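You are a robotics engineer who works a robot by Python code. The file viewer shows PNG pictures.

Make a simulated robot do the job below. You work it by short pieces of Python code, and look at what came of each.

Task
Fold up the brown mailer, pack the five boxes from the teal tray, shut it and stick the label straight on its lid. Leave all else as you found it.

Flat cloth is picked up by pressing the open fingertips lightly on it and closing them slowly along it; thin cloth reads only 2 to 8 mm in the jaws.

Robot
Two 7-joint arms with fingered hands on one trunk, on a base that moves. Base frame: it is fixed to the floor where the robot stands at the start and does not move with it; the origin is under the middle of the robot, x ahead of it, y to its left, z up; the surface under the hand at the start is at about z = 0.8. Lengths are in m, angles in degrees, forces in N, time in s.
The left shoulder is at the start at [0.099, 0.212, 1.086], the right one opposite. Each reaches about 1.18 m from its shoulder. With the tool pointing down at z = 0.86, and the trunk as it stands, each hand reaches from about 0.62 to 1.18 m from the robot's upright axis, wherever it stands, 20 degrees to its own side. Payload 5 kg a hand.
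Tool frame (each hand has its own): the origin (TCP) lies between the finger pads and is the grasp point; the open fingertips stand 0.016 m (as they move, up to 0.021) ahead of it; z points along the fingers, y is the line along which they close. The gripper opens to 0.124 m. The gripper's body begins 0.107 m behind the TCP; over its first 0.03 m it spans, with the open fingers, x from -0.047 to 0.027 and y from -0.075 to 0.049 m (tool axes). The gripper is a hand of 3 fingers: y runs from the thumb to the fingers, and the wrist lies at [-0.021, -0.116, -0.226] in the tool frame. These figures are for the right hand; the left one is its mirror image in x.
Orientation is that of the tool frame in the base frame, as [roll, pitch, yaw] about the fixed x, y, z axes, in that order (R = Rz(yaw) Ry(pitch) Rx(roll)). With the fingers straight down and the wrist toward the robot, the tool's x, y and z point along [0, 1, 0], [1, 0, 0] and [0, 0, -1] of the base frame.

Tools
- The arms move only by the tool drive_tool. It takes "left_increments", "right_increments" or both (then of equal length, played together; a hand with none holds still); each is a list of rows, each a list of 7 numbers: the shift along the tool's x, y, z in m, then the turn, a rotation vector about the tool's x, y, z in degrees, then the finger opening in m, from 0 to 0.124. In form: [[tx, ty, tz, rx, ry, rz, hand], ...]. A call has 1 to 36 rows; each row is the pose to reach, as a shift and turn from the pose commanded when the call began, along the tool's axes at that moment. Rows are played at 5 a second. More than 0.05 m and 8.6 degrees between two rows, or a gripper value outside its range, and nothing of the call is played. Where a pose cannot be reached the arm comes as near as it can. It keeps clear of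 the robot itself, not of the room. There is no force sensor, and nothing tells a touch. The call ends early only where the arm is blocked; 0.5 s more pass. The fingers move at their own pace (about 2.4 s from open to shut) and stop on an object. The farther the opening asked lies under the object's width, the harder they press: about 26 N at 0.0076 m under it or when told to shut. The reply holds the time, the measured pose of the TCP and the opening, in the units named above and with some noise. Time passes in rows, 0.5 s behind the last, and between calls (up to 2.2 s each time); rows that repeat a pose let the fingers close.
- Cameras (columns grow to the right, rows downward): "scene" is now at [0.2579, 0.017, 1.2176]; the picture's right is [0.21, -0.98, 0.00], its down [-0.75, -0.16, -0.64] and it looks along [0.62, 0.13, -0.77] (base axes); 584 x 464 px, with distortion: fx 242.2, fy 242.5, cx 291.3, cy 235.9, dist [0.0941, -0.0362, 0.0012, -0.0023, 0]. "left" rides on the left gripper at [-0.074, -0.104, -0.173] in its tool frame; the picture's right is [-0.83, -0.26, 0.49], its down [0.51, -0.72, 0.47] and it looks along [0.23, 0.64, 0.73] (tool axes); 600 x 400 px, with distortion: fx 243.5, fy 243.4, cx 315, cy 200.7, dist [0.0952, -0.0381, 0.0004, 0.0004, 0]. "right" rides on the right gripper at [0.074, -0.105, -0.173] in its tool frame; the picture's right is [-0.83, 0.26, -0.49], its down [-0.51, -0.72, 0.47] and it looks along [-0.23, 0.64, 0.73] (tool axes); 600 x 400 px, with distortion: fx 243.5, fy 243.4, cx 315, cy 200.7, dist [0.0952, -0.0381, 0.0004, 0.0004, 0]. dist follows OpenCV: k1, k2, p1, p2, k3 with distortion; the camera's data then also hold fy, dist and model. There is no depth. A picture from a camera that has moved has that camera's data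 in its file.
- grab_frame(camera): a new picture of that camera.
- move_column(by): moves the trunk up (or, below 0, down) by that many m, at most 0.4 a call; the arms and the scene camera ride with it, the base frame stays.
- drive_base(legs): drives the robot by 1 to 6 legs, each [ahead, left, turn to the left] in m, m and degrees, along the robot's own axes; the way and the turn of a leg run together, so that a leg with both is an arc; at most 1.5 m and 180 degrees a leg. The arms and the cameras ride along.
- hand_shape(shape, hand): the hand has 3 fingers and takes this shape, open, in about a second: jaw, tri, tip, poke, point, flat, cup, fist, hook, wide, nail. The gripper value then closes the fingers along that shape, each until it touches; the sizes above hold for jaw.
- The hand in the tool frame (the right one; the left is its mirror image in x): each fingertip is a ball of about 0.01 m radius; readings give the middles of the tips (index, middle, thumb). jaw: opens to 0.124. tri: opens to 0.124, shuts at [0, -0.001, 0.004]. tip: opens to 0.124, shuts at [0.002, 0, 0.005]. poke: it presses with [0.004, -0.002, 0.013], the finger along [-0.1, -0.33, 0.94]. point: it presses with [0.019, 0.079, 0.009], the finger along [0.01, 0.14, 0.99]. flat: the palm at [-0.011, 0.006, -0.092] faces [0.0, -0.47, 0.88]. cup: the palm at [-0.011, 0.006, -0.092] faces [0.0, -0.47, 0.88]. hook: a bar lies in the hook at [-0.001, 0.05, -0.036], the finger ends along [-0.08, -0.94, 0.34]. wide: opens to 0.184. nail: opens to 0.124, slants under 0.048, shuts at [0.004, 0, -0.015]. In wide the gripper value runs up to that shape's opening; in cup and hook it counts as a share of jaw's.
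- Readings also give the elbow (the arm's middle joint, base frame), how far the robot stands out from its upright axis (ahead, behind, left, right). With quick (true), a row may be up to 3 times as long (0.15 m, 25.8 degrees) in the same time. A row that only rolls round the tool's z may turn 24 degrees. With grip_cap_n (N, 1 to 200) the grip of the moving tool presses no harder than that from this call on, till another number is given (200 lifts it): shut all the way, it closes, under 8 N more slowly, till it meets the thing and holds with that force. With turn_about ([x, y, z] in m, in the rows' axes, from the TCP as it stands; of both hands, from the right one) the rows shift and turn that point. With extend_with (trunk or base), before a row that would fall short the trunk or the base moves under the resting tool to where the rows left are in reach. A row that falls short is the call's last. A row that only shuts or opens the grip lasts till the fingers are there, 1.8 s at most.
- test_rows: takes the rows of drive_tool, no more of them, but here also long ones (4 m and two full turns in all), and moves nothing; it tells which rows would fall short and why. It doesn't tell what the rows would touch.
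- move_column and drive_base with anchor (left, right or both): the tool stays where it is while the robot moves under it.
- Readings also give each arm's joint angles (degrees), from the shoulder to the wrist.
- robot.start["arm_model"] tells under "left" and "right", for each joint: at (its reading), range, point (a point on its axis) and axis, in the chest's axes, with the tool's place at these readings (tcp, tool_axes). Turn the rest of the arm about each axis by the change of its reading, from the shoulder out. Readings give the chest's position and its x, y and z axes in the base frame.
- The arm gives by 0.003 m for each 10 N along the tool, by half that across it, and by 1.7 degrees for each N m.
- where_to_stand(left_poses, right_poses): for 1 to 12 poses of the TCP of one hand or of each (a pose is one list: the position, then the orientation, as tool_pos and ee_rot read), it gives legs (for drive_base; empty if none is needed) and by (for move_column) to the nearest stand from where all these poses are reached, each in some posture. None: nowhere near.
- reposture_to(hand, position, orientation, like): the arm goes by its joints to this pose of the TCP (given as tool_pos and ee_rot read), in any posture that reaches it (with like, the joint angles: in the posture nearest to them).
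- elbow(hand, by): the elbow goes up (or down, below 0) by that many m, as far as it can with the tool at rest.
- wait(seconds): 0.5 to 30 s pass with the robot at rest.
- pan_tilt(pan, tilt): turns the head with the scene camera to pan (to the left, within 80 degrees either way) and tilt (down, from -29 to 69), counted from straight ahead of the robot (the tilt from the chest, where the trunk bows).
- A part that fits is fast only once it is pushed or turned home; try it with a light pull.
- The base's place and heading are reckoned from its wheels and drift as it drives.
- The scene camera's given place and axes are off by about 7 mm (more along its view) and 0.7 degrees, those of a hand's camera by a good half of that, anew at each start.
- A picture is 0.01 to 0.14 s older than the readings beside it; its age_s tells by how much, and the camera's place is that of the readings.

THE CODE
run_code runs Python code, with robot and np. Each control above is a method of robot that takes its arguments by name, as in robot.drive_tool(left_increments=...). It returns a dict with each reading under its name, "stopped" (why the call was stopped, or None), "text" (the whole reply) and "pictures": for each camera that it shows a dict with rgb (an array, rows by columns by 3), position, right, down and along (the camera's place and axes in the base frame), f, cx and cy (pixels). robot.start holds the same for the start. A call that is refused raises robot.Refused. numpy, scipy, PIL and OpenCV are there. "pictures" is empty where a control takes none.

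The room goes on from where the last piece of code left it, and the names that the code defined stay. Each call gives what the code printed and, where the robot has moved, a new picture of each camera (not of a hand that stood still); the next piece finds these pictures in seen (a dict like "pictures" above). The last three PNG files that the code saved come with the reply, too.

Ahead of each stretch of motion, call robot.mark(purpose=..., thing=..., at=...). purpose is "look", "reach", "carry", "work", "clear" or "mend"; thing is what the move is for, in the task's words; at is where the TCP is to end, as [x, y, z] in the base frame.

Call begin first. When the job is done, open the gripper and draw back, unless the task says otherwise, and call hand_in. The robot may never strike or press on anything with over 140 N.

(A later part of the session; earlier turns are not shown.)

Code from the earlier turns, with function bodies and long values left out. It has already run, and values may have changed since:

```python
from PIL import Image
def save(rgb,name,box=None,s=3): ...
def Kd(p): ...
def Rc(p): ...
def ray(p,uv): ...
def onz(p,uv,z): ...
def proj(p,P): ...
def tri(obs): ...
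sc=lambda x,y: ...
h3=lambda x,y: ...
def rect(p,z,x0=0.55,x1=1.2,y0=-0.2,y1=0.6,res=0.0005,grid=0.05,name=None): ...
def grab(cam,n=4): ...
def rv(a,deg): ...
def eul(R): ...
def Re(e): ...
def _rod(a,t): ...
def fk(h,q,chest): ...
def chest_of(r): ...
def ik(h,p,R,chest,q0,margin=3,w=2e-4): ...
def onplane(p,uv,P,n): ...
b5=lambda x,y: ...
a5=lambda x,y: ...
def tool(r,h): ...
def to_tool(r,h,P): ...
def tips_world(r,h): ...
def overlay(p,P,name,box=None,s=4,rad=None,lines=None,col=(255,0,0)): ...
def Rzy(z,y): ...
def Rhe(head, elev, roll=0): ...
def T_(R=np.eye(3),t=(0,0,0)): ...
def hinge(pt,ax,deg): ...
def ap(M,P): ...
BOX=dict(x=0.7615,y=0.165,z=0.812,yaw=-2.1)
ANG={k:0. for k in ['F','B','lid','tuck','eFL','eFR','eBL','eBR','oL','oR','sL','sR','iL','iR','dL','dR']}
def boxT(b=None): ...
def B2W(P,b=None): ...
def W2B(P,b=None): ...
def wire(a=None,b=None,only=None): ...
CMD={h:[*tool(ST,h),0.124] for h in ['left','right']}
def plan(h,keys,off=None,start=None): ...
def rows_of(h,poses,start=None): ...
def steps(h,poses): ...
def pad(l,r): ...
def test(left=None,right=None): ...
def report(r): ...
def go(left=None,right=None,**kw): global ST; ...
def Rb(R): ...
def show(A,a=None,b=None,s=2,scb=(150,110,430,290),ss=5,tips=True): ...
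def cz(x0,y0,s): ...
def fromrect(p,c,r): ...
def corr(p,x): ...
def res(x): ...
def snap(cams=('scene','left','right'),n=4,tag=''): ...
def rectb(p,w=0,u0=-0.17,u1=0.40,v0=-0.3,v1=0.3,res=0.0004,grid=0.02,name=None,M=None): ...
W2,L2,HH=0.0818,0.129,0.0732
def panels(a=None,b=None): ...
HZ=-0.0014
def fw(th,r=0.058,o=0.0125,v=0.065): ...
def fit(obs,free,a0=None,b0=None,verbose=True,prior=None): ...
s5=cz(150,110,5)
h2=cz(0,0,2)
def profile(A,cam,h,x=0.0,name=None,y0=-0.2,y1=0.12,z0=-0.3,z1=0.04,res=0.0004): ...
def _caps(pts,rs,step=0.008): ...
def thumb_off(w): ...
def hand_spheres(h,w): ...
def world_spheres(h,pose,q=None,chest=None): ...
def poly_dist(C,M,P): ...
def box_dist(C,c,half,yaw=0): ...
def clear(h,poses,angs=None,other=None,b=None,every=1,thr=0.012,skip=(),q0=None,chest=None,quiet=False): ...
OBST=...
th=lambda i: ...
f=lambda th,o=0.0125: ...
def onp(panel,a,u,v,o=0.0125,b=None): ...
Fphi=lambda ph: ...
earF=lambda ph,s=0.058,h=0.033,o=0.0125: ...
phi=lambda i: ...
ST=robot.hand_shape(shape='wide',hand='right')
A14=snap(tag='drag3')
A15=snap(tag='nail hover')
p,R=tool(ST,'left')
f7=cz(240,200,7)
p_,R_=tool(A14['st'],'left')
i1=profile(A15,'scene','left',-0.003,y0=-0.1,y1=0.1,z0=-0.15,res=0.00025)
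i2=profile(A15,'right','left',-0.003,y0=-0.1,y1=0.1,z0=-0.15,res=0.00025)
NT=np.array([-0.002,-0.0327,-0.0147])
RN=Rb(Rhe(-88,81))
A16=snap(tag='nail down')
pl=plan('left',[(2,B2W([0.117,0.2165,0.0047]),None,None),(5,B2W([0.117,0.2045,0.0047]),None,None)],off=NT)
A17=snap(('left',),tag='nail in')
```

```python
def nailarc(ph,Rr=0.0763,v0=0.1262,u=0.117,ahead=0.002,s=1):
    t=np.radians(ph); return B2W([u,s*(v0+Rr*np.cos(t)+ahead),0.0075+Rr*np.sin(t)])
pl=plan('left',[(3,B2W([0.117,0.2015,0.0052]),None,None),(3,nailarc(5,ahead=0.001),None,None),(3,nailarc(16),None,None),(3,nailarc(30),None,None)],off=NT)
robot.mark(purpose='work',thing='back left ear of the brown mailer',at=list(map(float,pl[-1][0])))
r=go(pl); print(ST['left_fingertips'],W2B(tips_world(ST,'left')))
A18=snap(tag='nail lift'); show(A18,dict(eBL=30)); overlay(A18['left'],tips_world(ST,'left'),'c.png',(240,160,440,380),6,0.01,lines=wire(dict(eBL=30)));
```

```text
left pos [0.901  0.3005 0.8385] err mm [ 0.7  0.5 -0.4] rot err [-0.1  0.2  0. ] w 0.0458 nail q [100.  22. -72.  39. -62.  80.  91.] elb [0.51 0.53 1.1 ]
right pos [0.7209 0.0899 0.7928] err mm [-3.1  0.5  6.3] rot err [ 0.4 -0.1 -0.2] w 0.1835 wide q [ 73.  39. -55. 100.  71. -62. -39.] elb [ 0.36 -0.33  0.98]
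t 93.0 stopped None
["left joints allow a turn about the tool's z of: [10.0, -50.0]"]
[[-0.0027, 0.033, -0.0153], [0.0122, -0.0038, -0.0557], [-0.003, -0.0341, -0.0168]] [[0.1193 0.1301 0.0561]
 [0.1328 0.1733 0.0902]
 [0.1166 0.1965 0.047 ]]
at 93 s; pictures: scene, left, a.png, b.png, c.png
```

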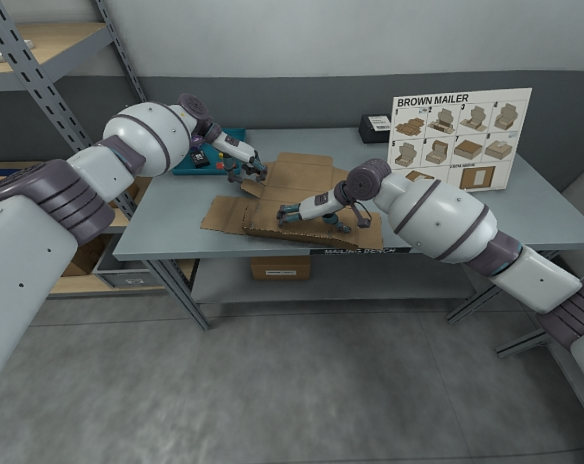

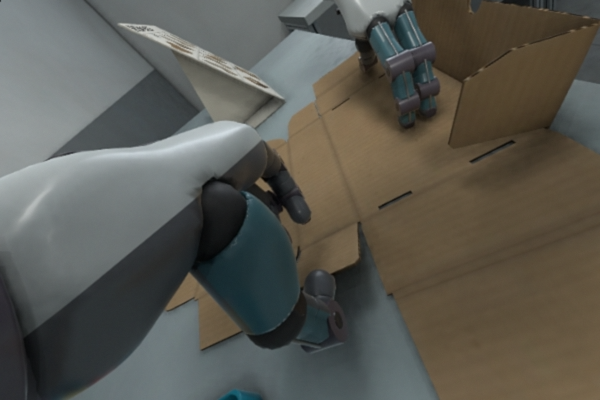

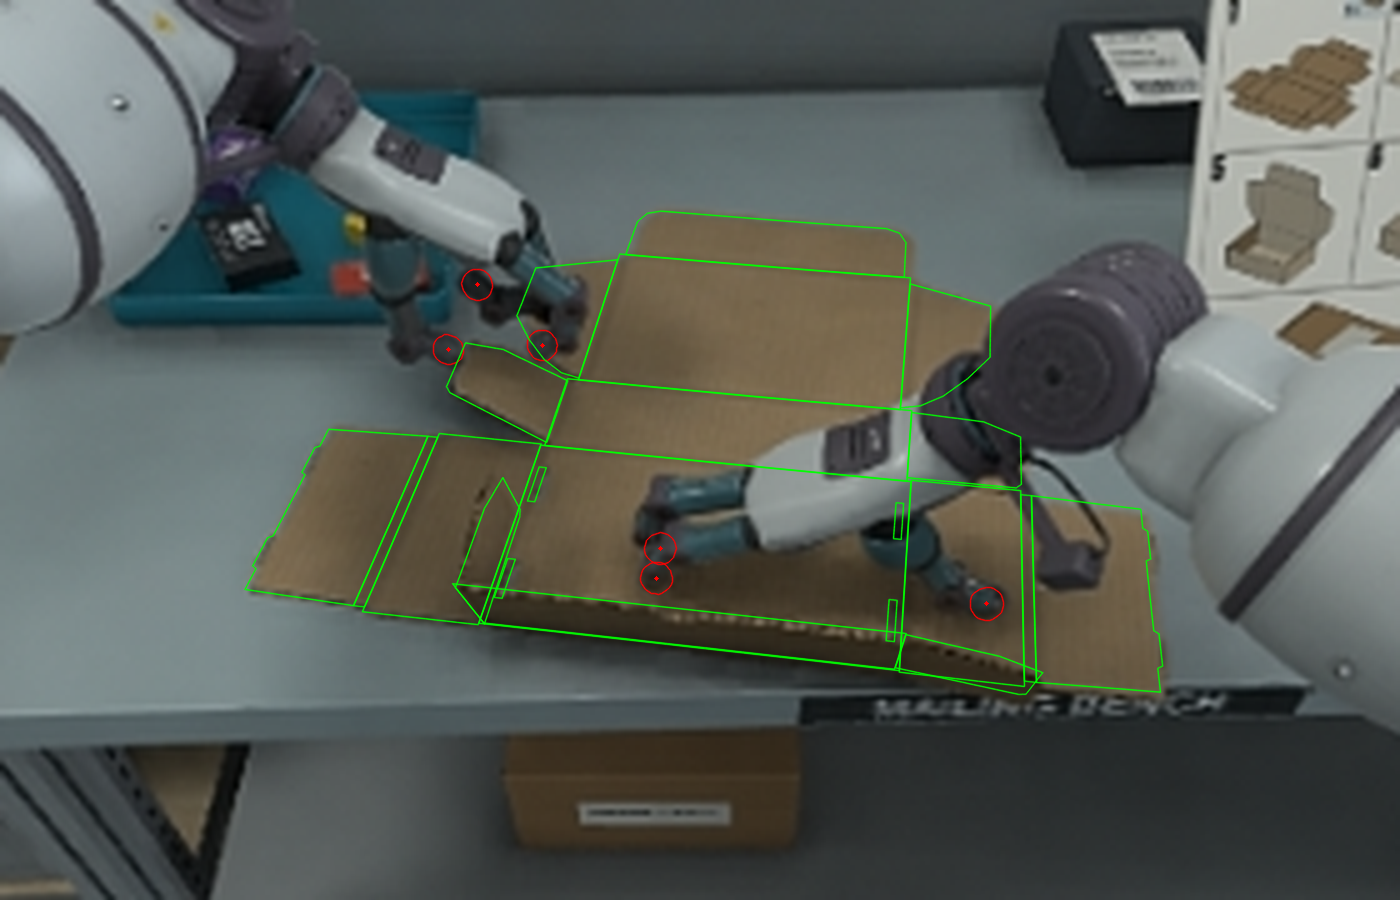

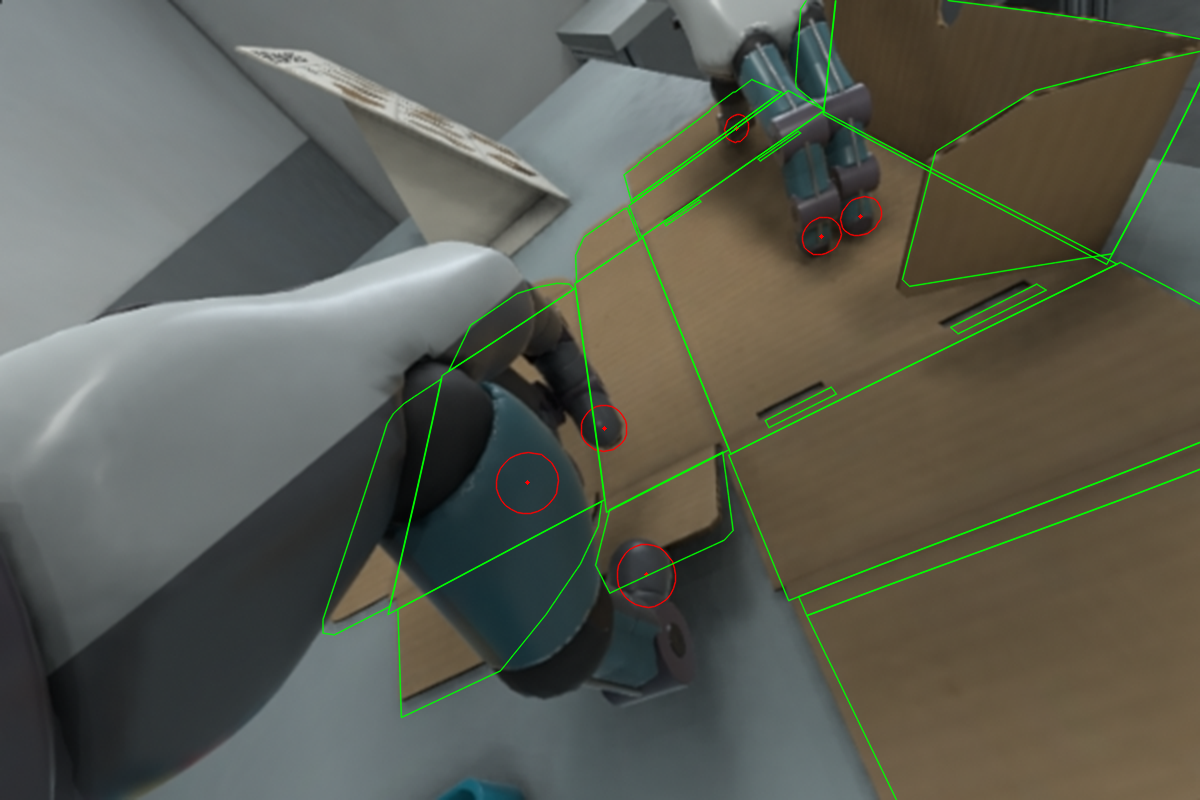

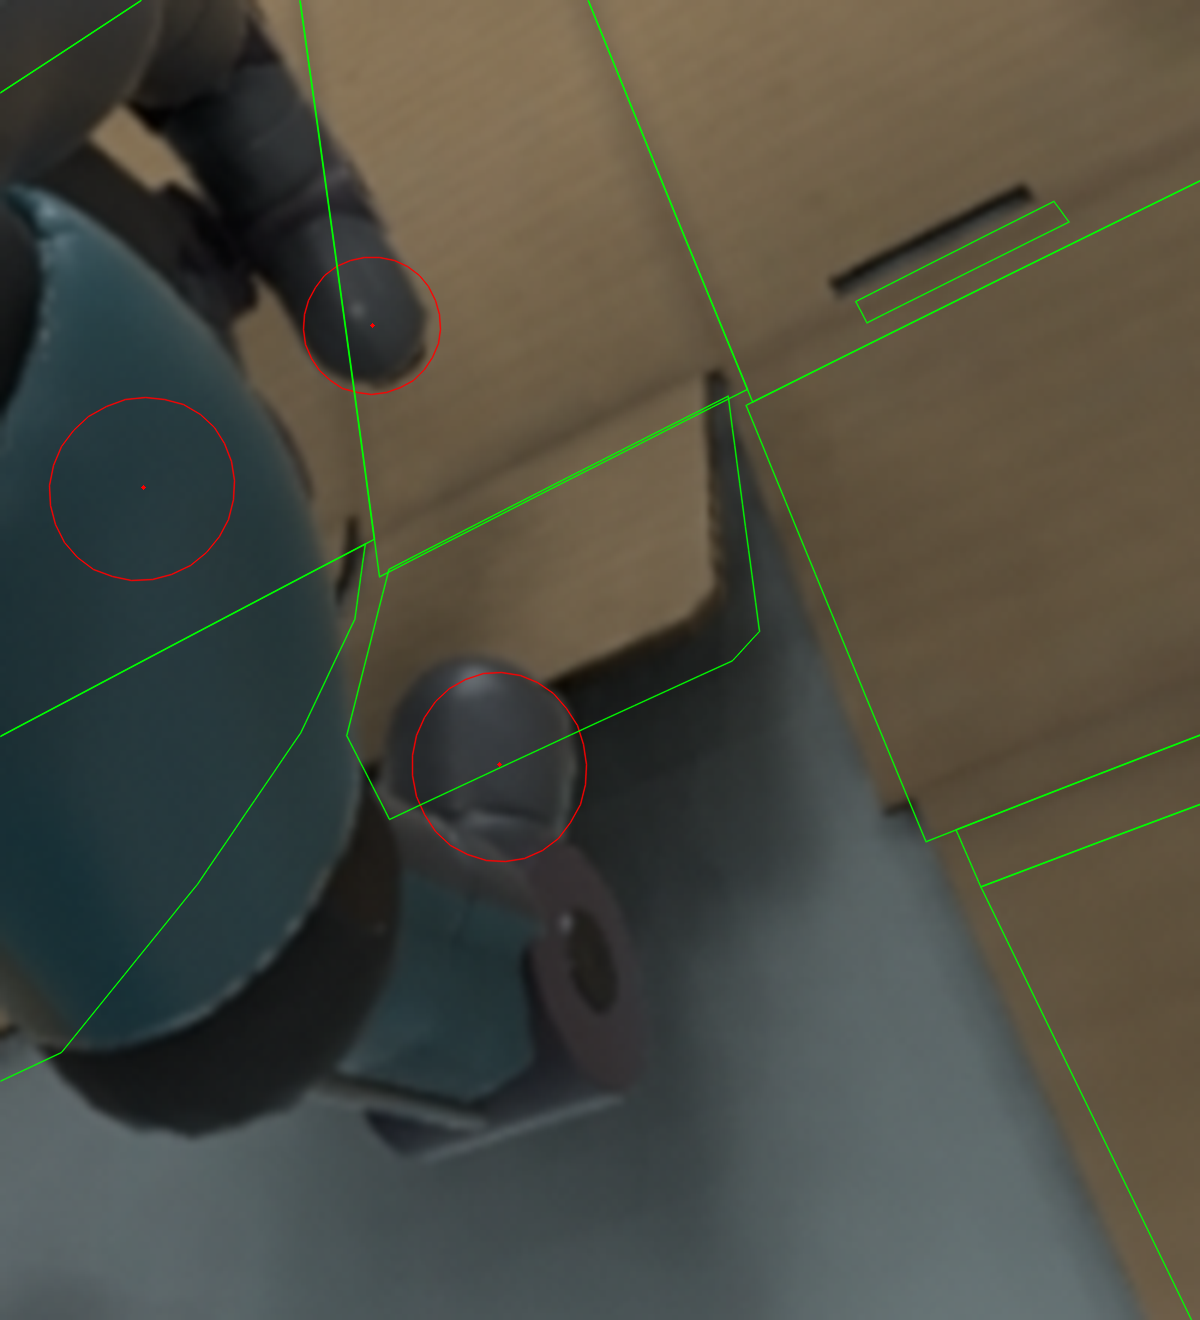

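```python
A=A18; f6=cz(240,160,6)
obs=[(A['scene'],'iL',(.0757,.2793),s5(332,428)),(A['scene'],'iL',(-.0757,.2793),s5(249,589)),(A['scene'],'iR',(-.0757,-.2793),s5(1163,693)),
(A['left'],'floor',(.0433,.1225),h2(792,402)),(A['left'],'floor',(-.0433,.1225),h2(987,305)),(A['left'],'dL',(.286,.181),h2(403,698)),(A['left'],'floor',(.084,.1265),f6(714,373)),(A['left'],'oL',(.083,.202),f6(884,808)),(A['left'],'eBL',(.089,.2025),f6(692,620)),(A['left'],'eFL',(-.137,.2025,-.003),h2(928,160))]
a,b=fit(obs,['x','y','yaw','eBL','eFL'],dict(eBL=30,F=68)); BOX.update(b); ANG.update(eFL=92,F=68)
_hs=hand_spheres
def hand_spheres(h,w):
    if w<=0.1245: return _hs(h,w)
    o=_hs(h,0.124); sg=-1 if h=='left' else 1; Y=lambda x,y,z:(sg*x,y,-z)
    o['index']=np.array(_caps([Y(.008,.038,.098),Y(.008,.083,.07),Y(.008,.097,.04),Y(.008,.102,.019)],[.012,.0125,.0105,.01]))
    o['middle']=np.array(_caps([Y(-.018,.04,.10),Y(-.017,.093,.076),Y(-.016,.101,.04),Y(-.015,.101,.018)],[.012,.0125,.0105,.01]))
    o['thumb']=np.array(_caps([Y(.008,-.035,.122),Y(.006,-.046,.092),Y(.004,-.06,.066),Y(.002,-.083,.037),Y(0,-.102,.019)],[.018,.021,.016,.0135,.0105]))
    return o
def bw(th,r=0.057,o=0.0125,v=0.108,b=None):
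    t=np.radians(th); return B2W([W2+r*np.cos(t)+o*np.sin(t),v,HZ+r*np.sin(t)-o*np.cos(t)],b)
WO=0.10; TO_=thumb_off(WO)
tab=[(28,-84,32,0),(45,-87,29,4),(65,-90,27,16),(85,-94,26,32),(105,-94,26,48),(120,-92,26,58),(134,-90,27,66)]
poses=[[B2W(P)-Rb(Rhe(h_,e_))@TO_,Rb(Rhe(h_,e_)),WO] for P,h_,e_ in (([0.124,0.215,0.012],-78,36),([0.135,0.16,0.012],-80,35))]
poses+=[[bw(t)-Rb(Rhe(h_,e_,r_))@TO_,Rb(Rhe(h_,e_,r_)),WO] for t,h_,e_,r_ in tab]
ths=[0,0]+[t[0] for t in tab]
for dx in (0.12,):
    ch=chest_of(ST); ch=(ch[0]+[dx,0,0],ch[1]); q=np.array(ST['left_joint angles'])
    for i,ps in enumerate(poses):
        print('theta',ths[i]); q=clear('left',[ps],dict(B=ths[i],eBL=15),chest=ch,q0=q,thr=0.008)
    print('right'); clear('right',[CMD['right']],dict(B=134,lid=-15),chest=ch,thr=0.005)
```

```text
{'x': (np.float64(0.7565), np.float64(0.6)), 'y': (np.float64(0.1559), np.float64(0.6)), 'yaw': (np.float64(-9.5628), np.float64(0.2)), 'eBL': (np.float64(30.8), np.float64(0.6)), 'eFL': (np.float64(95.4), np.float64(1.2))}
res [1.3 1.1 1.3 0.3 0.9 1.1 0.6 0.5 0.  0.9]
theta 0
  thumb-eBL: min 4.5 mm at row 0 (rows 0..0)
  thumb-table: min 4.2 mm at row 0 (rows 0..0)
  end q [ 76.  38. -53.  61. -28.  73.  81.] elbow [0.5  0.65 0.99]
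theta 0
  thumb-eBL: min -7.7 mm at row 0 (rows 0..0)
  thumb-table: min 4.2 mm at row 0 (rows 0..0)
  end q [ 77.  34. -54.  61. -28.  71.  81.] elbow [0.51 0.62 0.98]
theta 28
  thumb-B: min -11.3 mm at row 0 (rows 0..0)
  thumb-dL: min 3.6 mm at row 0 (rows 0..0)
  thumb-eBL: min -14.8 mm at row 0 (rows 0..0)
  thumb-lid: min 1.8 mm at row 0 (rows 0..0)
  thumb-table: min 6.5 mm at row 0 (rows 0..0)
  end q [ 78.  30. -56.  60. -27.  73.  80.] elbow [0.53 0.59 0.97]
theta 45
  thumb-B: min -10.2 mm at row 0 (rows 0..0)
  thumb-dL: min -1.5 mm at row 0 (rows 0..0)
  thumb-eBL: min -15.1 mm at row 0 (rows 0..0)
  thumb-lid: min 0.3 mm at row 0 (rows 0..0)
  wrist-tray: min 4.1 mm at row 0 (rows 0..0)
  end q [ 79.  30. -56.  58. -24.  80.  77.] elbow [0.54 0.59 0.98]
theta 65
  palm-dL: min 5.7 mm at row 0 (rows 0..0)
  thumb-B: min -6.8 mm at row 0 (rows 0..0)
  thumb-dL: min -4.6 mm at row 0 (rows 0..0)
  thumb-eBL: min -9.3 mm at row 0 (rows 0..0)
  thumb-lid: min 0.5 mm at row 0 (rows 0..0)
  wrist-tray: min 7.6 mm at row 0 (rows 0..0)
  end q [ 81.  30. -60.  57. -22.  89.  67.] elbow [0.55 0.59 0.99]
theta 85
  palm-dL: min -13.0 mm at row 0 (rows 0..0)
  thumb-B: min -1.8 mm at row 0 (rows 0..0)
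  thumb-dL: min -2.7 mm at row 0 (rows 0..0)
  thumb-eBL: min -2.0 mm at row 0 (rows 0..0)
  thumb-lid: min 2.6 mm at row 0 (rows 0..0)
  end q [ 84.  30. -62.  57. -24. 101.  54.] elbow [0.56 0.59 1.01]
theta 105
  middle-dL: min -0.1 mm at row 0 (rows 0..0)
  palm-dL: min -15.3 mm at row 0 (rows 0..0)
  thumb-B: min 0.6 mm at row 0 (rows 0..0)
  thumb-dL: min 3.7 mm at row 0 (rows 0..0)
  thumb-eBL: min 0.9 mm at row 0 (rows 0..0)
  thumb-lid: min 4.8 mm at row 0 (rows 0..0)
  end q [ 83.  32. -62.  63. -30. 105.  41.] elbow [0.55 0.6  1.01]
theta 120
  index-dL: min 5.2 mm at row 0 (rows 0..0)
  middle-dL: min -11.6 mm at row 0 (rows 0..0)
  palm-dL: min -3.0 mm at row 0 (rows 0..0)
  thumb-B: min 0.6 mm at row 0 (rows 0..0)
  thumb-dL: min 6.3 mm at row 0 (rows 0..0)
  thumb-eBL: min 2.0 mm at row 0 (rows 0..0)
  thumb-lid: min 6.1 mm at row 0 (rows 0..0)
  end q [ 82.  35. -62.  68. -34. 104.  34.] elbow [0.53 0.62 1.01]
theta 134
  index-dL: min -10.2 mm at row 0 (rows 0..0)
  index-eFL: min 7.2 mm at row 0 (rows 0..0)
  middle-dL: min -11.8 mm at row 0 (rows 0..0)
  middle-lid: min -2.1 mm at row 0 (rows 0..0)
  palm-dL: min -6.9 mm at row 0 (rows 0..0)
  thumb-B: min 0.6 mm at row 0 (rows 0..0)
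  thumb-eBL: min 3.1 mm at row 0 (rows 0..0)
  thumb-lid: min 7.2 mm at row 0 (rows 0..0)
  end q [ 81.  37. -61.  73. -38. 103.  28.] elbow [0.52 0.64 1.  ]
right
  index-floor: min -9.0 mm at row 0 (rows 0..0)
  index-table: min -6.3 mm at row 0 (rows 0..0)
  middle-floor: min -5.6 mm at row 0 (rows 0..0)
  middle-table: min -2.9 mm at row 0 (rows 0..0)
  palm-dR: min -38.2 mm at row 0 (rows 0..0)
  palm-lid: min -15.4 mm at row 0 (rows 0..0)
  thumb-oR: min -8.0 mm at row 0 (rows 0..0)
  thumb-table: min -5.3 mm at row 0 (rows 0..0)
  wrist-dR: min -2.5 mm at row 0 (rows 0..0)
  end q [ 66.  47. -55. 117.  64. -60. -29.] elbow [ 0.42 -0.38  0.97]
at 93 s; pictures: none, as the robot has not moved
```

```python
def quick(h,pose,Pn,oth=None,ignore=(),obst=('table','tray','card')):
    Sp=world_spheres(h,pose); m=1.; who=None
    for k,v in Sp.items():
        C,r=v[:,:3],v[:,3]
        for n,(M,P) in Pn.items():
            if n.startswith('slot') or (k,n) in ignore: continue
            d=(poly_dist(C,M,P)-r).min()
            if d<m: m,who=d,(k,n)
        for n in obst:
            if (k,n) in ignore: continue
            d=(OBST[n](C)-r).min()
            if d<m: m,who=d,(k,n)
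        if oth is not None:
            d=(np.linalg.norm(C[:,None]-oth[:,:3],axis=-1)-r[:,None]-oth[:,3]).min()-0.015
            if d<m: m,who=d,(k,'other')
    return m,who
oth=np.vstack(list(world_spheres('right',CMD['right']).values()))
ch=chest_of(ST); ch=(ch[0]+[0.12,0,0],ch[1])
for th_ in (45,65,85,105,120,132):
    Pn={k:v for k,v in panels(dict(B=th_,eBL=10)).items() if k in('B','lid','dL','eBL','eFL','F','oL','iL')}; L=[]
    for wo in (0.07,0.1):
      for h_ in (-80,-90):
        for e_ in (18,26,34):
            for r_ in range(max(0,th_-75),th_+1,12):
                R=Rb(Rhe(h_,e_,r_)); ps=[bw(th_)-R@thumb_off(wo),R,wo]
                m,who=quick('left',ps,Pn,oth,ignore={('thumb','B'),('thumb','eBL'),('thumb','lid'),('thumb','dL'),('thumb','table')})
                mt,_=quick('left',ps,{k:Pn[k] for k in ('dL',)},obst=())
                L.append((min(m,mt+0.004),wo,h_,e_,r_,who,ps))
    L.sort(key=lambda t:-t[0]); print('theta',th_)
    for l in L[:6]:
        q,e,ea=ik('left',l[6][0],l[6][1],ch,np.array([83,32,-62,63,-30,100,41.])); print('  ',round(l[0]*1e3,1),l[1:6],np.round(q),round(ea,1))
```

```text
theta 45
   11.9 (0.07, -80, 26, 0, ('middle', 'lid')) [ 77.  34. -62.  62. -14.  70.  73.] 0.0
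   11.7 (0.07, -80, 26, 12, ('cam', 'table')) [ 79.  33. -61.  60. -17.  78.  65.] 0.0
   10.6 (0.07, -80, 26, 24, ('cam', 'table')) [ 80.  31. -61.  57. -21.  85.  56.] 0.0
   8.9 (0.07, -80, 34, 0, ('middle', 'lid')) [ 80.  36. -63.  66. -21.  65.  78.] 0.0
   8.1 (0.07, -80, 34, 12, ('middle', 'lid')) [ 80.  34. -61.  64. -25.  73.  70.] 0.0
   7.3 (0.1, -80, 26, 36, ('cam', 'table')) [ 81.  31. -61.  60. -25.  89.  49.] 0.0
theta 65
   8.9 (0.07, -90, 26, 36, ('palm', 'dL')) [ 85.  27. -63.  51. -26. 102.  48.] 0.0
   8.8 (0.07, -80, 26, 24, ('palm', 'dL')) [ 79.  34. -60.  63. -21.  83.  58.] 0.0
   8.6 (0.07, -90, 26, 48, ('cam', 'table')) [ 86.  27. -64.  50. -30. 107.  38.] 0.0
   8.4 (0.07, -80, 26, 36, ('cam', 'table')) [ 80.  33. -60.  61. -25.  89.  49.] 0.0
   8.1 (0.07, -90, 26, 60, ('cam', 'table')) [ 87.  27. -64.  51. -36. 110.  27.] 0.0
   8.1 (0.07, -90, 26, 24, ('palm', 'dL')) [ 83.  28. -62.  52. -22.  96.  58.] 0.0
theta 85
   11.0 (0.07, -90, 26, 82, ('palm', 'dL')) [ 87.  30. -64.  60. -46. 110.  10.] 0.0
   10.5 (0.07, -90, 26, 70, ('palm', 'dL')) [ 86.  30. -63.  58. -40. 110.  21.] 0.0
   10.1 (0.07, -80, 18, 82, ('index', 'eFL')) [ 81.  34. -59.  65. -41. 101.  10.] 0.0
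   7.9 (0.07, -80, 26, 58, ('palm', 'dL')) [ 81.  34. -60.  66. -34.  95.  34.] 0.0
   7.7 (0.07, -80, 26, 70, ('palm', 'dL')) [ 82.  34. -61.  67. -39.  98.  25.] 0.0
   7.2 (0.07, -80, 26, 82, ('index', 'eFL')) [ 83.  35. -61.  68. -45.  99.  15.] 0.0
theta 105
   8.2 (0.1, -90, 18, 66, ('palm', 'dL')) [ 81.  33. -60.  64. -33. 108.  22.] 0.0
   4.3 (0.1, -80, 18, 66, ('cam', 'table')) [ 77.  37. -57.  72. -33.  96.  24.] 0.0
   3.0 (0.07, -80, 18, 66, ('cam', 'table')) [ 78.  36. -58.  68. -33.  98.  23.] 0.0
   3.0 (0.07, -90, 18, 66, ('cam', 'table')) [ 83.  31. -62.  59. -33. 110.  21.] 0.0
   1.1 (0.07, -90, 26, 78, ('palm', 'dL')) [ 85.  33. -63.  65. -44. 108.  15.] 0.0
   0.8 (0.07, -90, 18, 78, ('index', 'eFL')) [ 83.  31. -61.  61. -40. 111.  10.] 0.0
theta 120
   -2.9 (0.07, -90, 18, 69, ('palm', 'dL')) [ 81.  33. -61.  63. -35. 109.  19.] 0.0
   -3.4 (0.1, -90, 18, 69, ('palm', 'dL')) [ 80.  35. -60.  67. -35. 107.  20.] 0.0
   -5.3 (0.1, -80, 18, 69, ('palm', 'dL')) [ 76.  39. -57.  75. -34.  95.  22.] 0.0
   -7.5 (0.1, -90, 34, 117, ('index', 'oL')) [ 88.  40. -69.  81. -66. 102. -11.] 0.0
   -7.6 (0.07, -90, 26, 117, ('middle', 'eFL')) [ 87.  38. -67.  77. -62. 102. -17.] 0.0
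   -8.1 (0.07, -90, 26, 105, ('index', 'eFL')) [ 86.  37. -65.  74. -57. 105.  -8.] 0.0
theta 132
   -8.0 (0.07, -90, 26, 117, ('middle', 'eFL')) [ 86.  39. -66.  79. -63. 101. -17.] 0.0
   -8.3 (0.07, -90, 26, 105, ('middle', 'eFL')) [ 85.  38. -65.  76. -57. 104.  -7.] 0.0
   -8.3 (0.07, -90, 18, 93, ('middle', 'eFL')) [ 82.  36. -63.  70. -47. 108.  -3.] 0.0
   -9.2 (0.07, -90, 34, 117, ('middle', 'eFL')) [ 88.  39. -69.  81. -66. 102. -11.] 0.0
   -9.4 (0.1, -90, 18, 93, ('index', 'eFL')) [ 80.  37. -62.  73. -47. 106.  -2.] 0.0
   -9.5 (0.07, -80, 18, 57, ('palm', 'dL')) [ 75.  38. -57.  72. -29.  94.  30.] 0.0
at 93 s; pictures: none, as the robot has not moved
```

```python
pl=plan('left',[(3,nailarc(37,ahead=0.0055),None,None)],off=NT)
robot.mark(purpose='work',thing='back left ear of the brown mailer',at=list(map(float,pl[-1][0])))
r=go(pl)
robot.mark(purpose='reach',thing='back wall of the brown mailer',at=list(map(float,B2W([0.124,0.18,0.06]))))
ST=robot.hand_shape(shape='jaw',hand='left'); CMD['left'][2]=0.124
ST=robot.drive_base(legs=[[0.10,0,0]],anchor='both'); report(ST); print(ST['robot x, y, heading'],ST['chest position'])
A19=snap(tag='after step'); show(A19,dict(eBL=20),scb=(130,120,450,320),ss=4)
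```

```text
left pos [0.9011 0.2945 0.8476] err mm [-0.8  2.7  0.9] rot err [0.  0.2 0.2] w 0.0475 nail q [100.  22. -72.  40. -63.  80.  92.] elb [0.51 0.52 1.1 ]
right pos [0.7212 0.0903 0.7927] err mm [-2.8  0.9  6.2] rot err [ 0.5 -0.1 -0.3] w 0.1838 wide q [ 73.  39. -55. 100.  71. -62. -40.] elb [ 0.37 -0.33  0.97]
t 94.1 stopped None
["left joints allow a turn about the tool's z of: [20.0, -50.0]"]
left pos [0.9044 0.2909 0.8474] err mm [ 2.5 -0.9  0.7] rot err [-0.1  0.1  0. ] w 0.1159 jaw q [ 95.  37. -72.  70. -64.  71. 105.] elb [0.55 0.64 1.08]
right pos [0.7248 0.0898 0.7923] err mm [0.8 0.4 5.8] rot err [ 0.4  0.1 -0.2] w 0.1839 wide q [ 67.  45. -55. 115.  66. -61. -30.] elb [ 0.42 -0.37  0.97]
t 97.8 stopped None
[0.1012, 0.1593, 0.2] [0.1565, 0.1614, 1.2419]
at 99 s; pictures: scene, right, left, a.png, b.png, c.png
```

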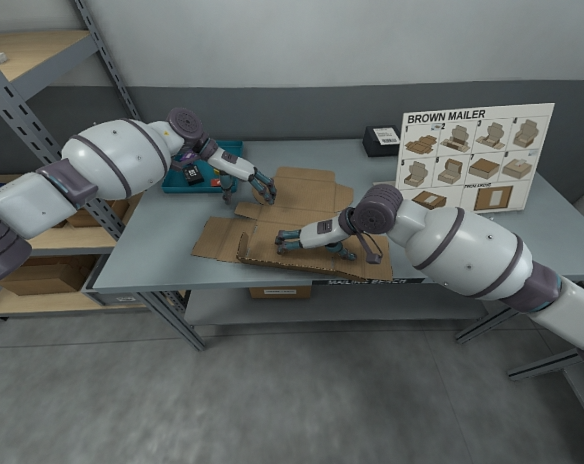

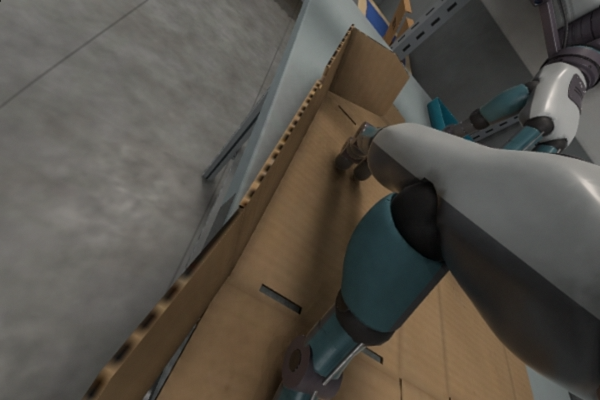

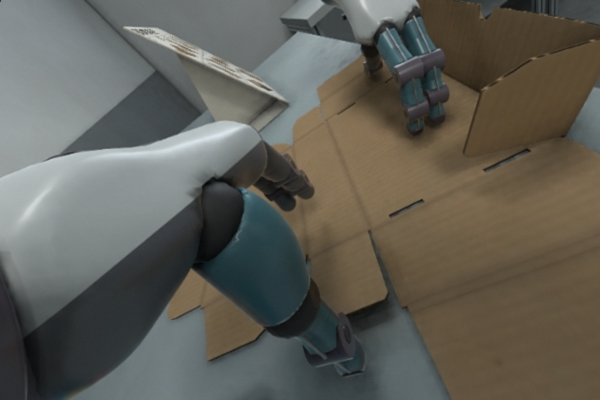

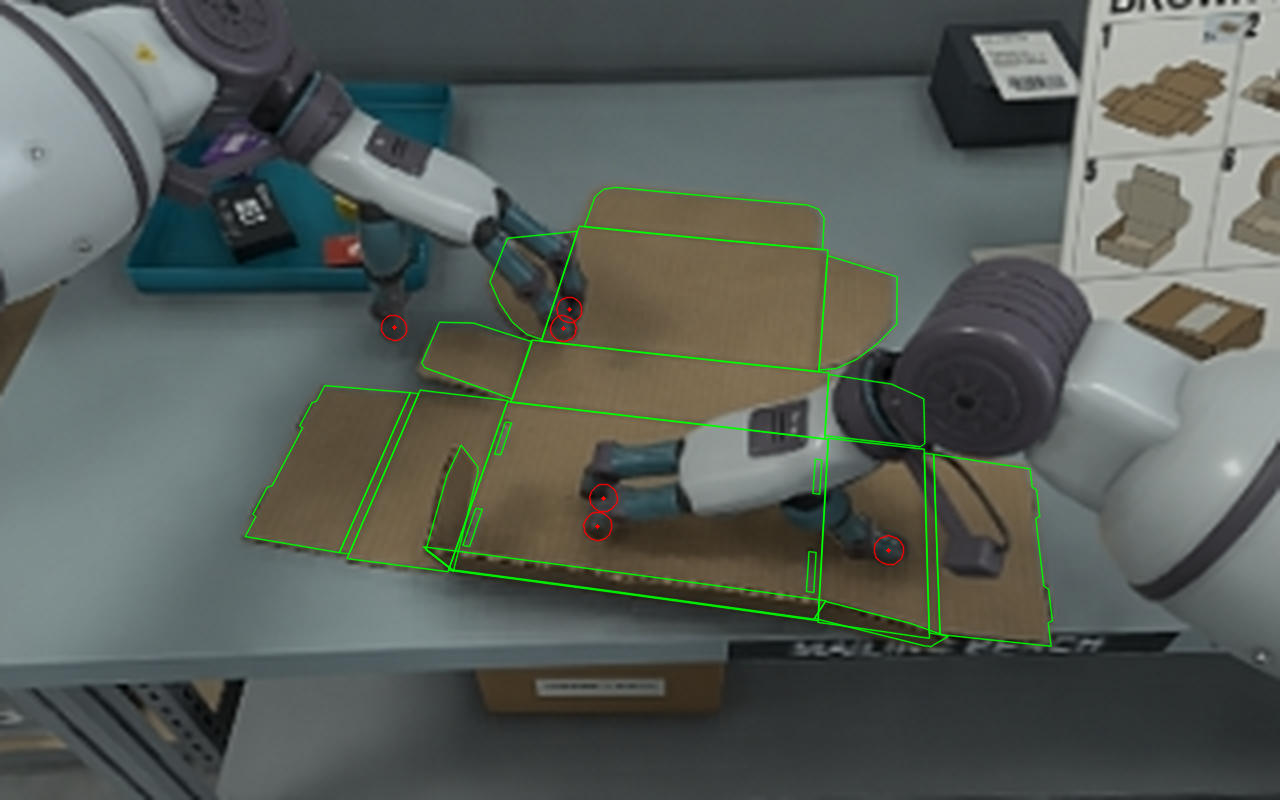

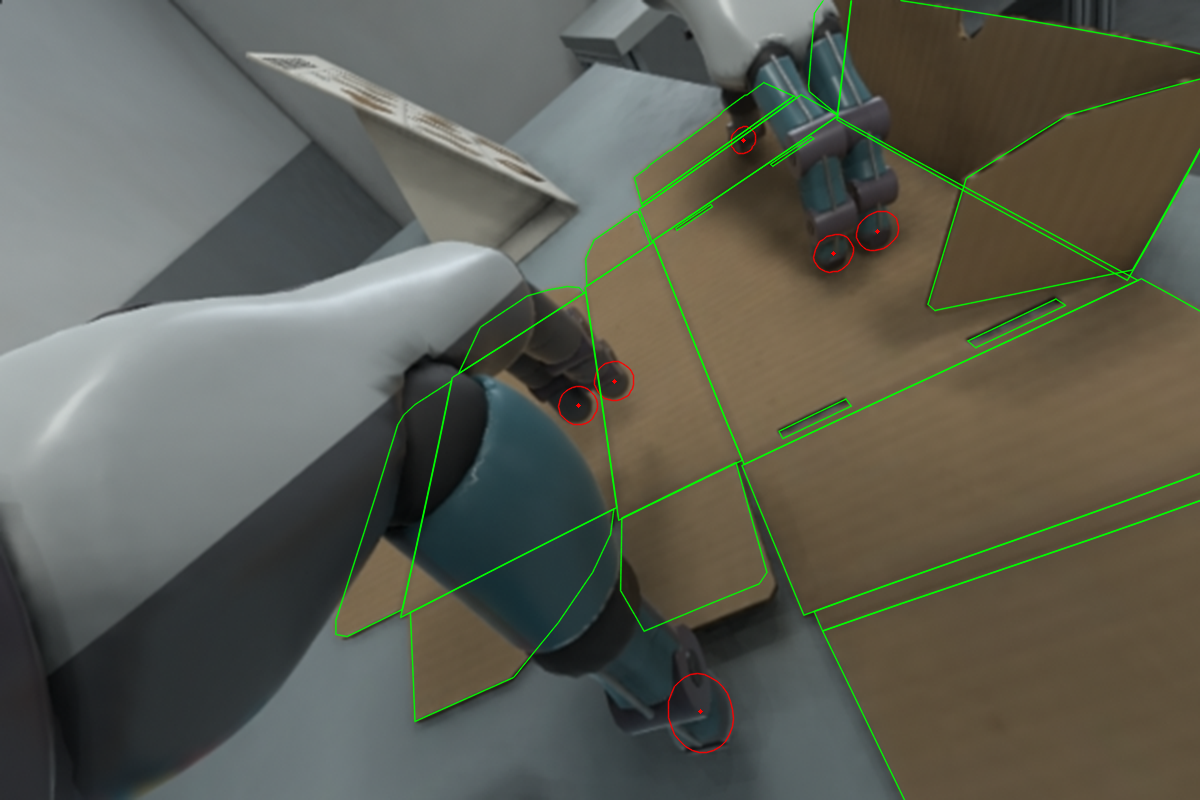

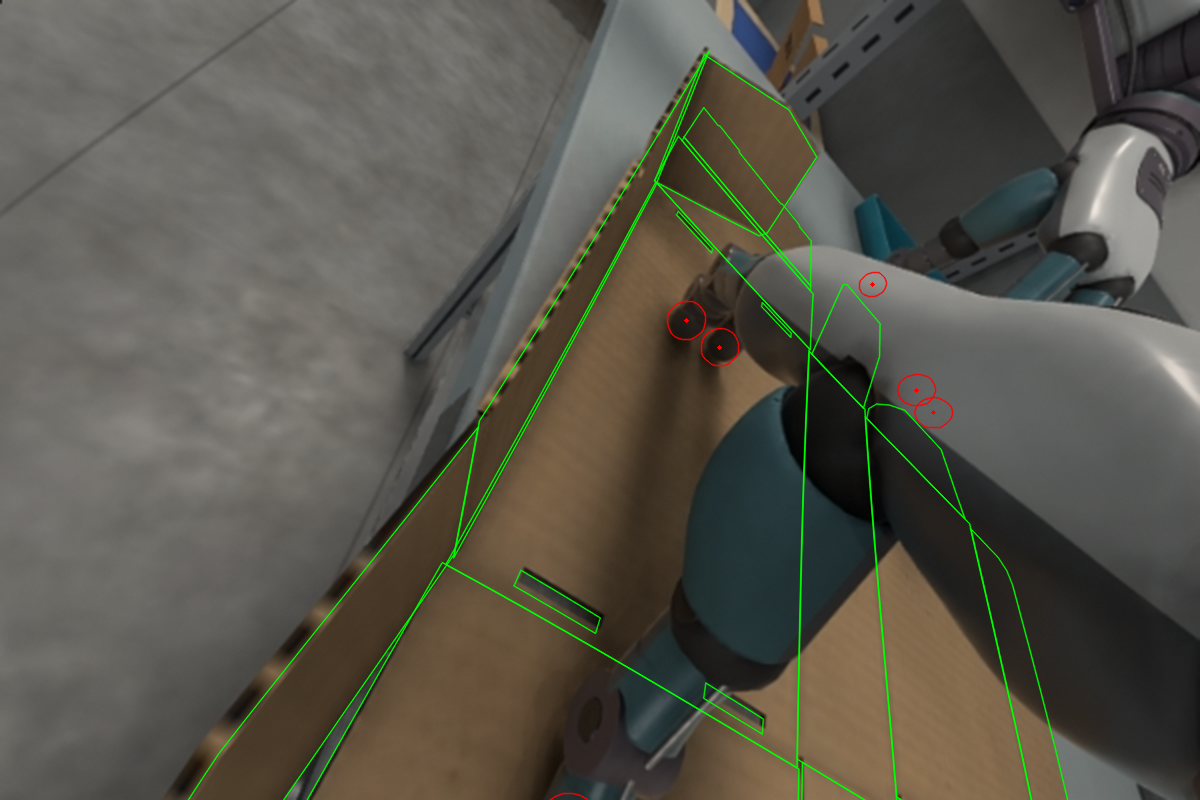

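```python
A=A19
obs=[(A['left'],'floor',(.0433,.1225),h2(814,418)),(A['left'],'floor',(-.0433,.1225),h2(1015,322)),(A['left'],'dL',(.286,.181),h2(416,718)),(A['left'],'oL',(.083,.202),h2(805,614)),(A['left'],'eBL',(.089,.2025),h2(765,593)),(A['right'],'floor',(-.0433,-.1225),h2(561,600))]
a,b=fit(obs,['x','y','yaw','eBL'],dict(eBL=15)); BOX.update(b); ANG['eBL']=a['eBL']
def tplan(h,keys):
    """keys (n, thumb-tip place, R, opening): thumb tip follows the path while the opening changes"""
    p0,R0,w0=CMD[h]; P=plan(h,keys,start=[p0+R0@thumb_off(w0),R0,w0])
    return [[p-R@thumb_off(w),R,w] for p,R,w in P]
WO=0.08; Q=lambda *a:Rb(Rhe(*a))
pl=tplan('left',[(9,B2W([0.120,0.228,0.016]),Q(-78,36),WO),(3,B2W([0.122,0.212,0.0102]),Q(-78,35),WO),(4,B2W([0.134,0.165,0.0102]),Q(-80,34),WO),(4,B2W([0.138,0.116,0.012]),Q(-82,31),WO),
  (3,bw(42,v=0.112),Q(-82,27,4),WO),(3,bw(60,v=0.112),Q(-84,26,22),WO),(3,bw(74,v=0.112),Q(-86,26,40),WO)])
th=lambda i:dict(B=float(np.interp(i,[11,15,19,22,25,28],[0,10,34,50,65,77])),eBL=float(np.interp(i,[10,15,22,28],[15,32,28,15])))
clear('left',pl,th,every=2,thr=0.008); test(pl)
```

```text
{'x': (np.float64(0.756), np.float64(0.5)), 'y': (np.float64(0.156), np.float64(0.4)), 'yaw': (np.float64(-9.6516), np.float64(0.2)), 'eBL': (np.float64(16.1), np.float64(0.9))}
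res [0.2 0.6 1.  0.7 0.4 2. ]
  thumb-B: min 0.1 mm at row 18 (rows 18..28)
  thumb-dL: min 7.7 mm at row 28 (rows 26..28)
  thumb-eBL: min -12.8 mm at row 18 (rows 12..28)
  thumb-table: min 2.4 mm at row 14 (rows 10..20)
  wrist-table: min -4.4 mm at row 20 (rows 16..22)
  wrist-tray: min 6.8 mm at row 24 (rows 24..26)
  end q [ 82.  28. -57.  54. -31. 100.  48.] elbow [0.54 0.57 1.  ]
left 29 rows, max step [0.015 8.262]
every row is in reach
left fingertips at the last pose, as now bent (base frame): [[0.799, 0.217, 0.931], [0.816, 0.208, 0.945], [0.901, 0.255, 0.837]]
at 101 s; pictures: scene
```

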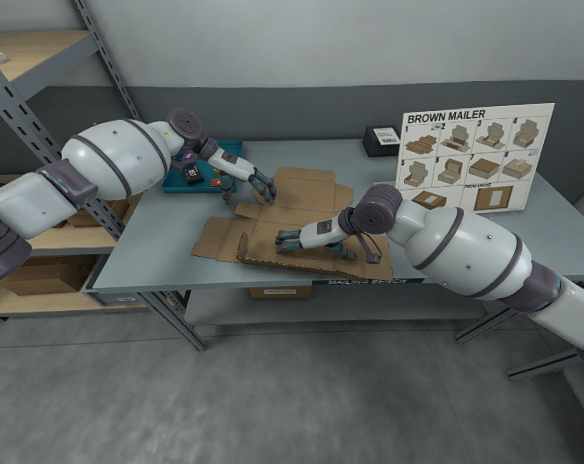

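```python
WO=0.064
pl=tplan('left',[(9,B2W([0.120,0.228,0.016]),Q(-78,42),WO),(3,B2W([0.122,0.212,0.0100]),Q(-78,41),WO),(4,B2W([0.134,0.165,0.0100]),Q(-80,40),WO),(4,B2W([0.138,0.116,0.012]),Q(-80,38,4),WO),
  (3,bw(42,v=0.112),Q(-80,33,14),WO),(3,bw(60,v=0.112),Q(-82,30,32),WO),(3,bw(73,v=0.112),Q(-84,29,48),WO)])
clear('left',pl,th,every=2,thr=0.010); print(steps('left',pl))
```

```text
middle-lid: min 9.6 mm at row 20 (rows 20..20)
  palm-dL: min 9.2 mm at row 28 (rows 28..28)
  thumb-B: min -0.3 mm at row 18 (rows 18..28)
  thumb-dL: min 8.0 mm at row 26 (rows 22..28)
  thumb-eBL: min -14.8 mm at row 18 (rows 10..28)
  thumb-lid: min 9.5 mm at row 26 (rows 26..28)
  thumb-table: min 2.2 mm at row 14 (rows 8..20)
  end q [ 84.  29. -59.  55. -34. 100.  42.] elbow [0.55 0.58 1.01]
(np.float64(0.015352716838064795), np.float64(7.19999208521537))
at 101 s; pictures: none, as the robot has not moved
```

```python
robot.mark(purpose='reach',thing='back wall of the brown mailer',at=list(map(float,pl[14][0])))
r=go(pl[:15]); print(W2B(tips_world(ST,'left')))
A20=snap(tag='under ear'); SB=dict(scb=(130,120,450,320),ss=4); show(A20,dict(eBL=25),**SB)
```

```text
left pos [0.9185 0.2818 0.8472] err mm [ 2.8 -3.1 -0.3] rot err [-0.1  0.5  0.1] w 0.0641 jaw q [ 78.  34. -53.  57. -35.  74.  83.] elb [0.51 0.61 0.98]
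right pos [0.7264 0.0905 0.7928] err mm [2.4 1.1 6.3] rot err [ 0.3  0.2 -0.1] w 0.184 wide q [ 67.  45. -55. 115.  66. -61. -30.] elb [ 0.42 -0.37  0.97]
t 104.6 stopped None
["left joints allow a turn about the tool's z of: [270.0, -110.0]"]
[[0.1362 0.1198 0.0738]
 [0.16   0.1238 0.0738]
 [0.1349 0.1755 0.0095]]
at 105 s; pictures: scene, left, a.png, b.png, c.png
```

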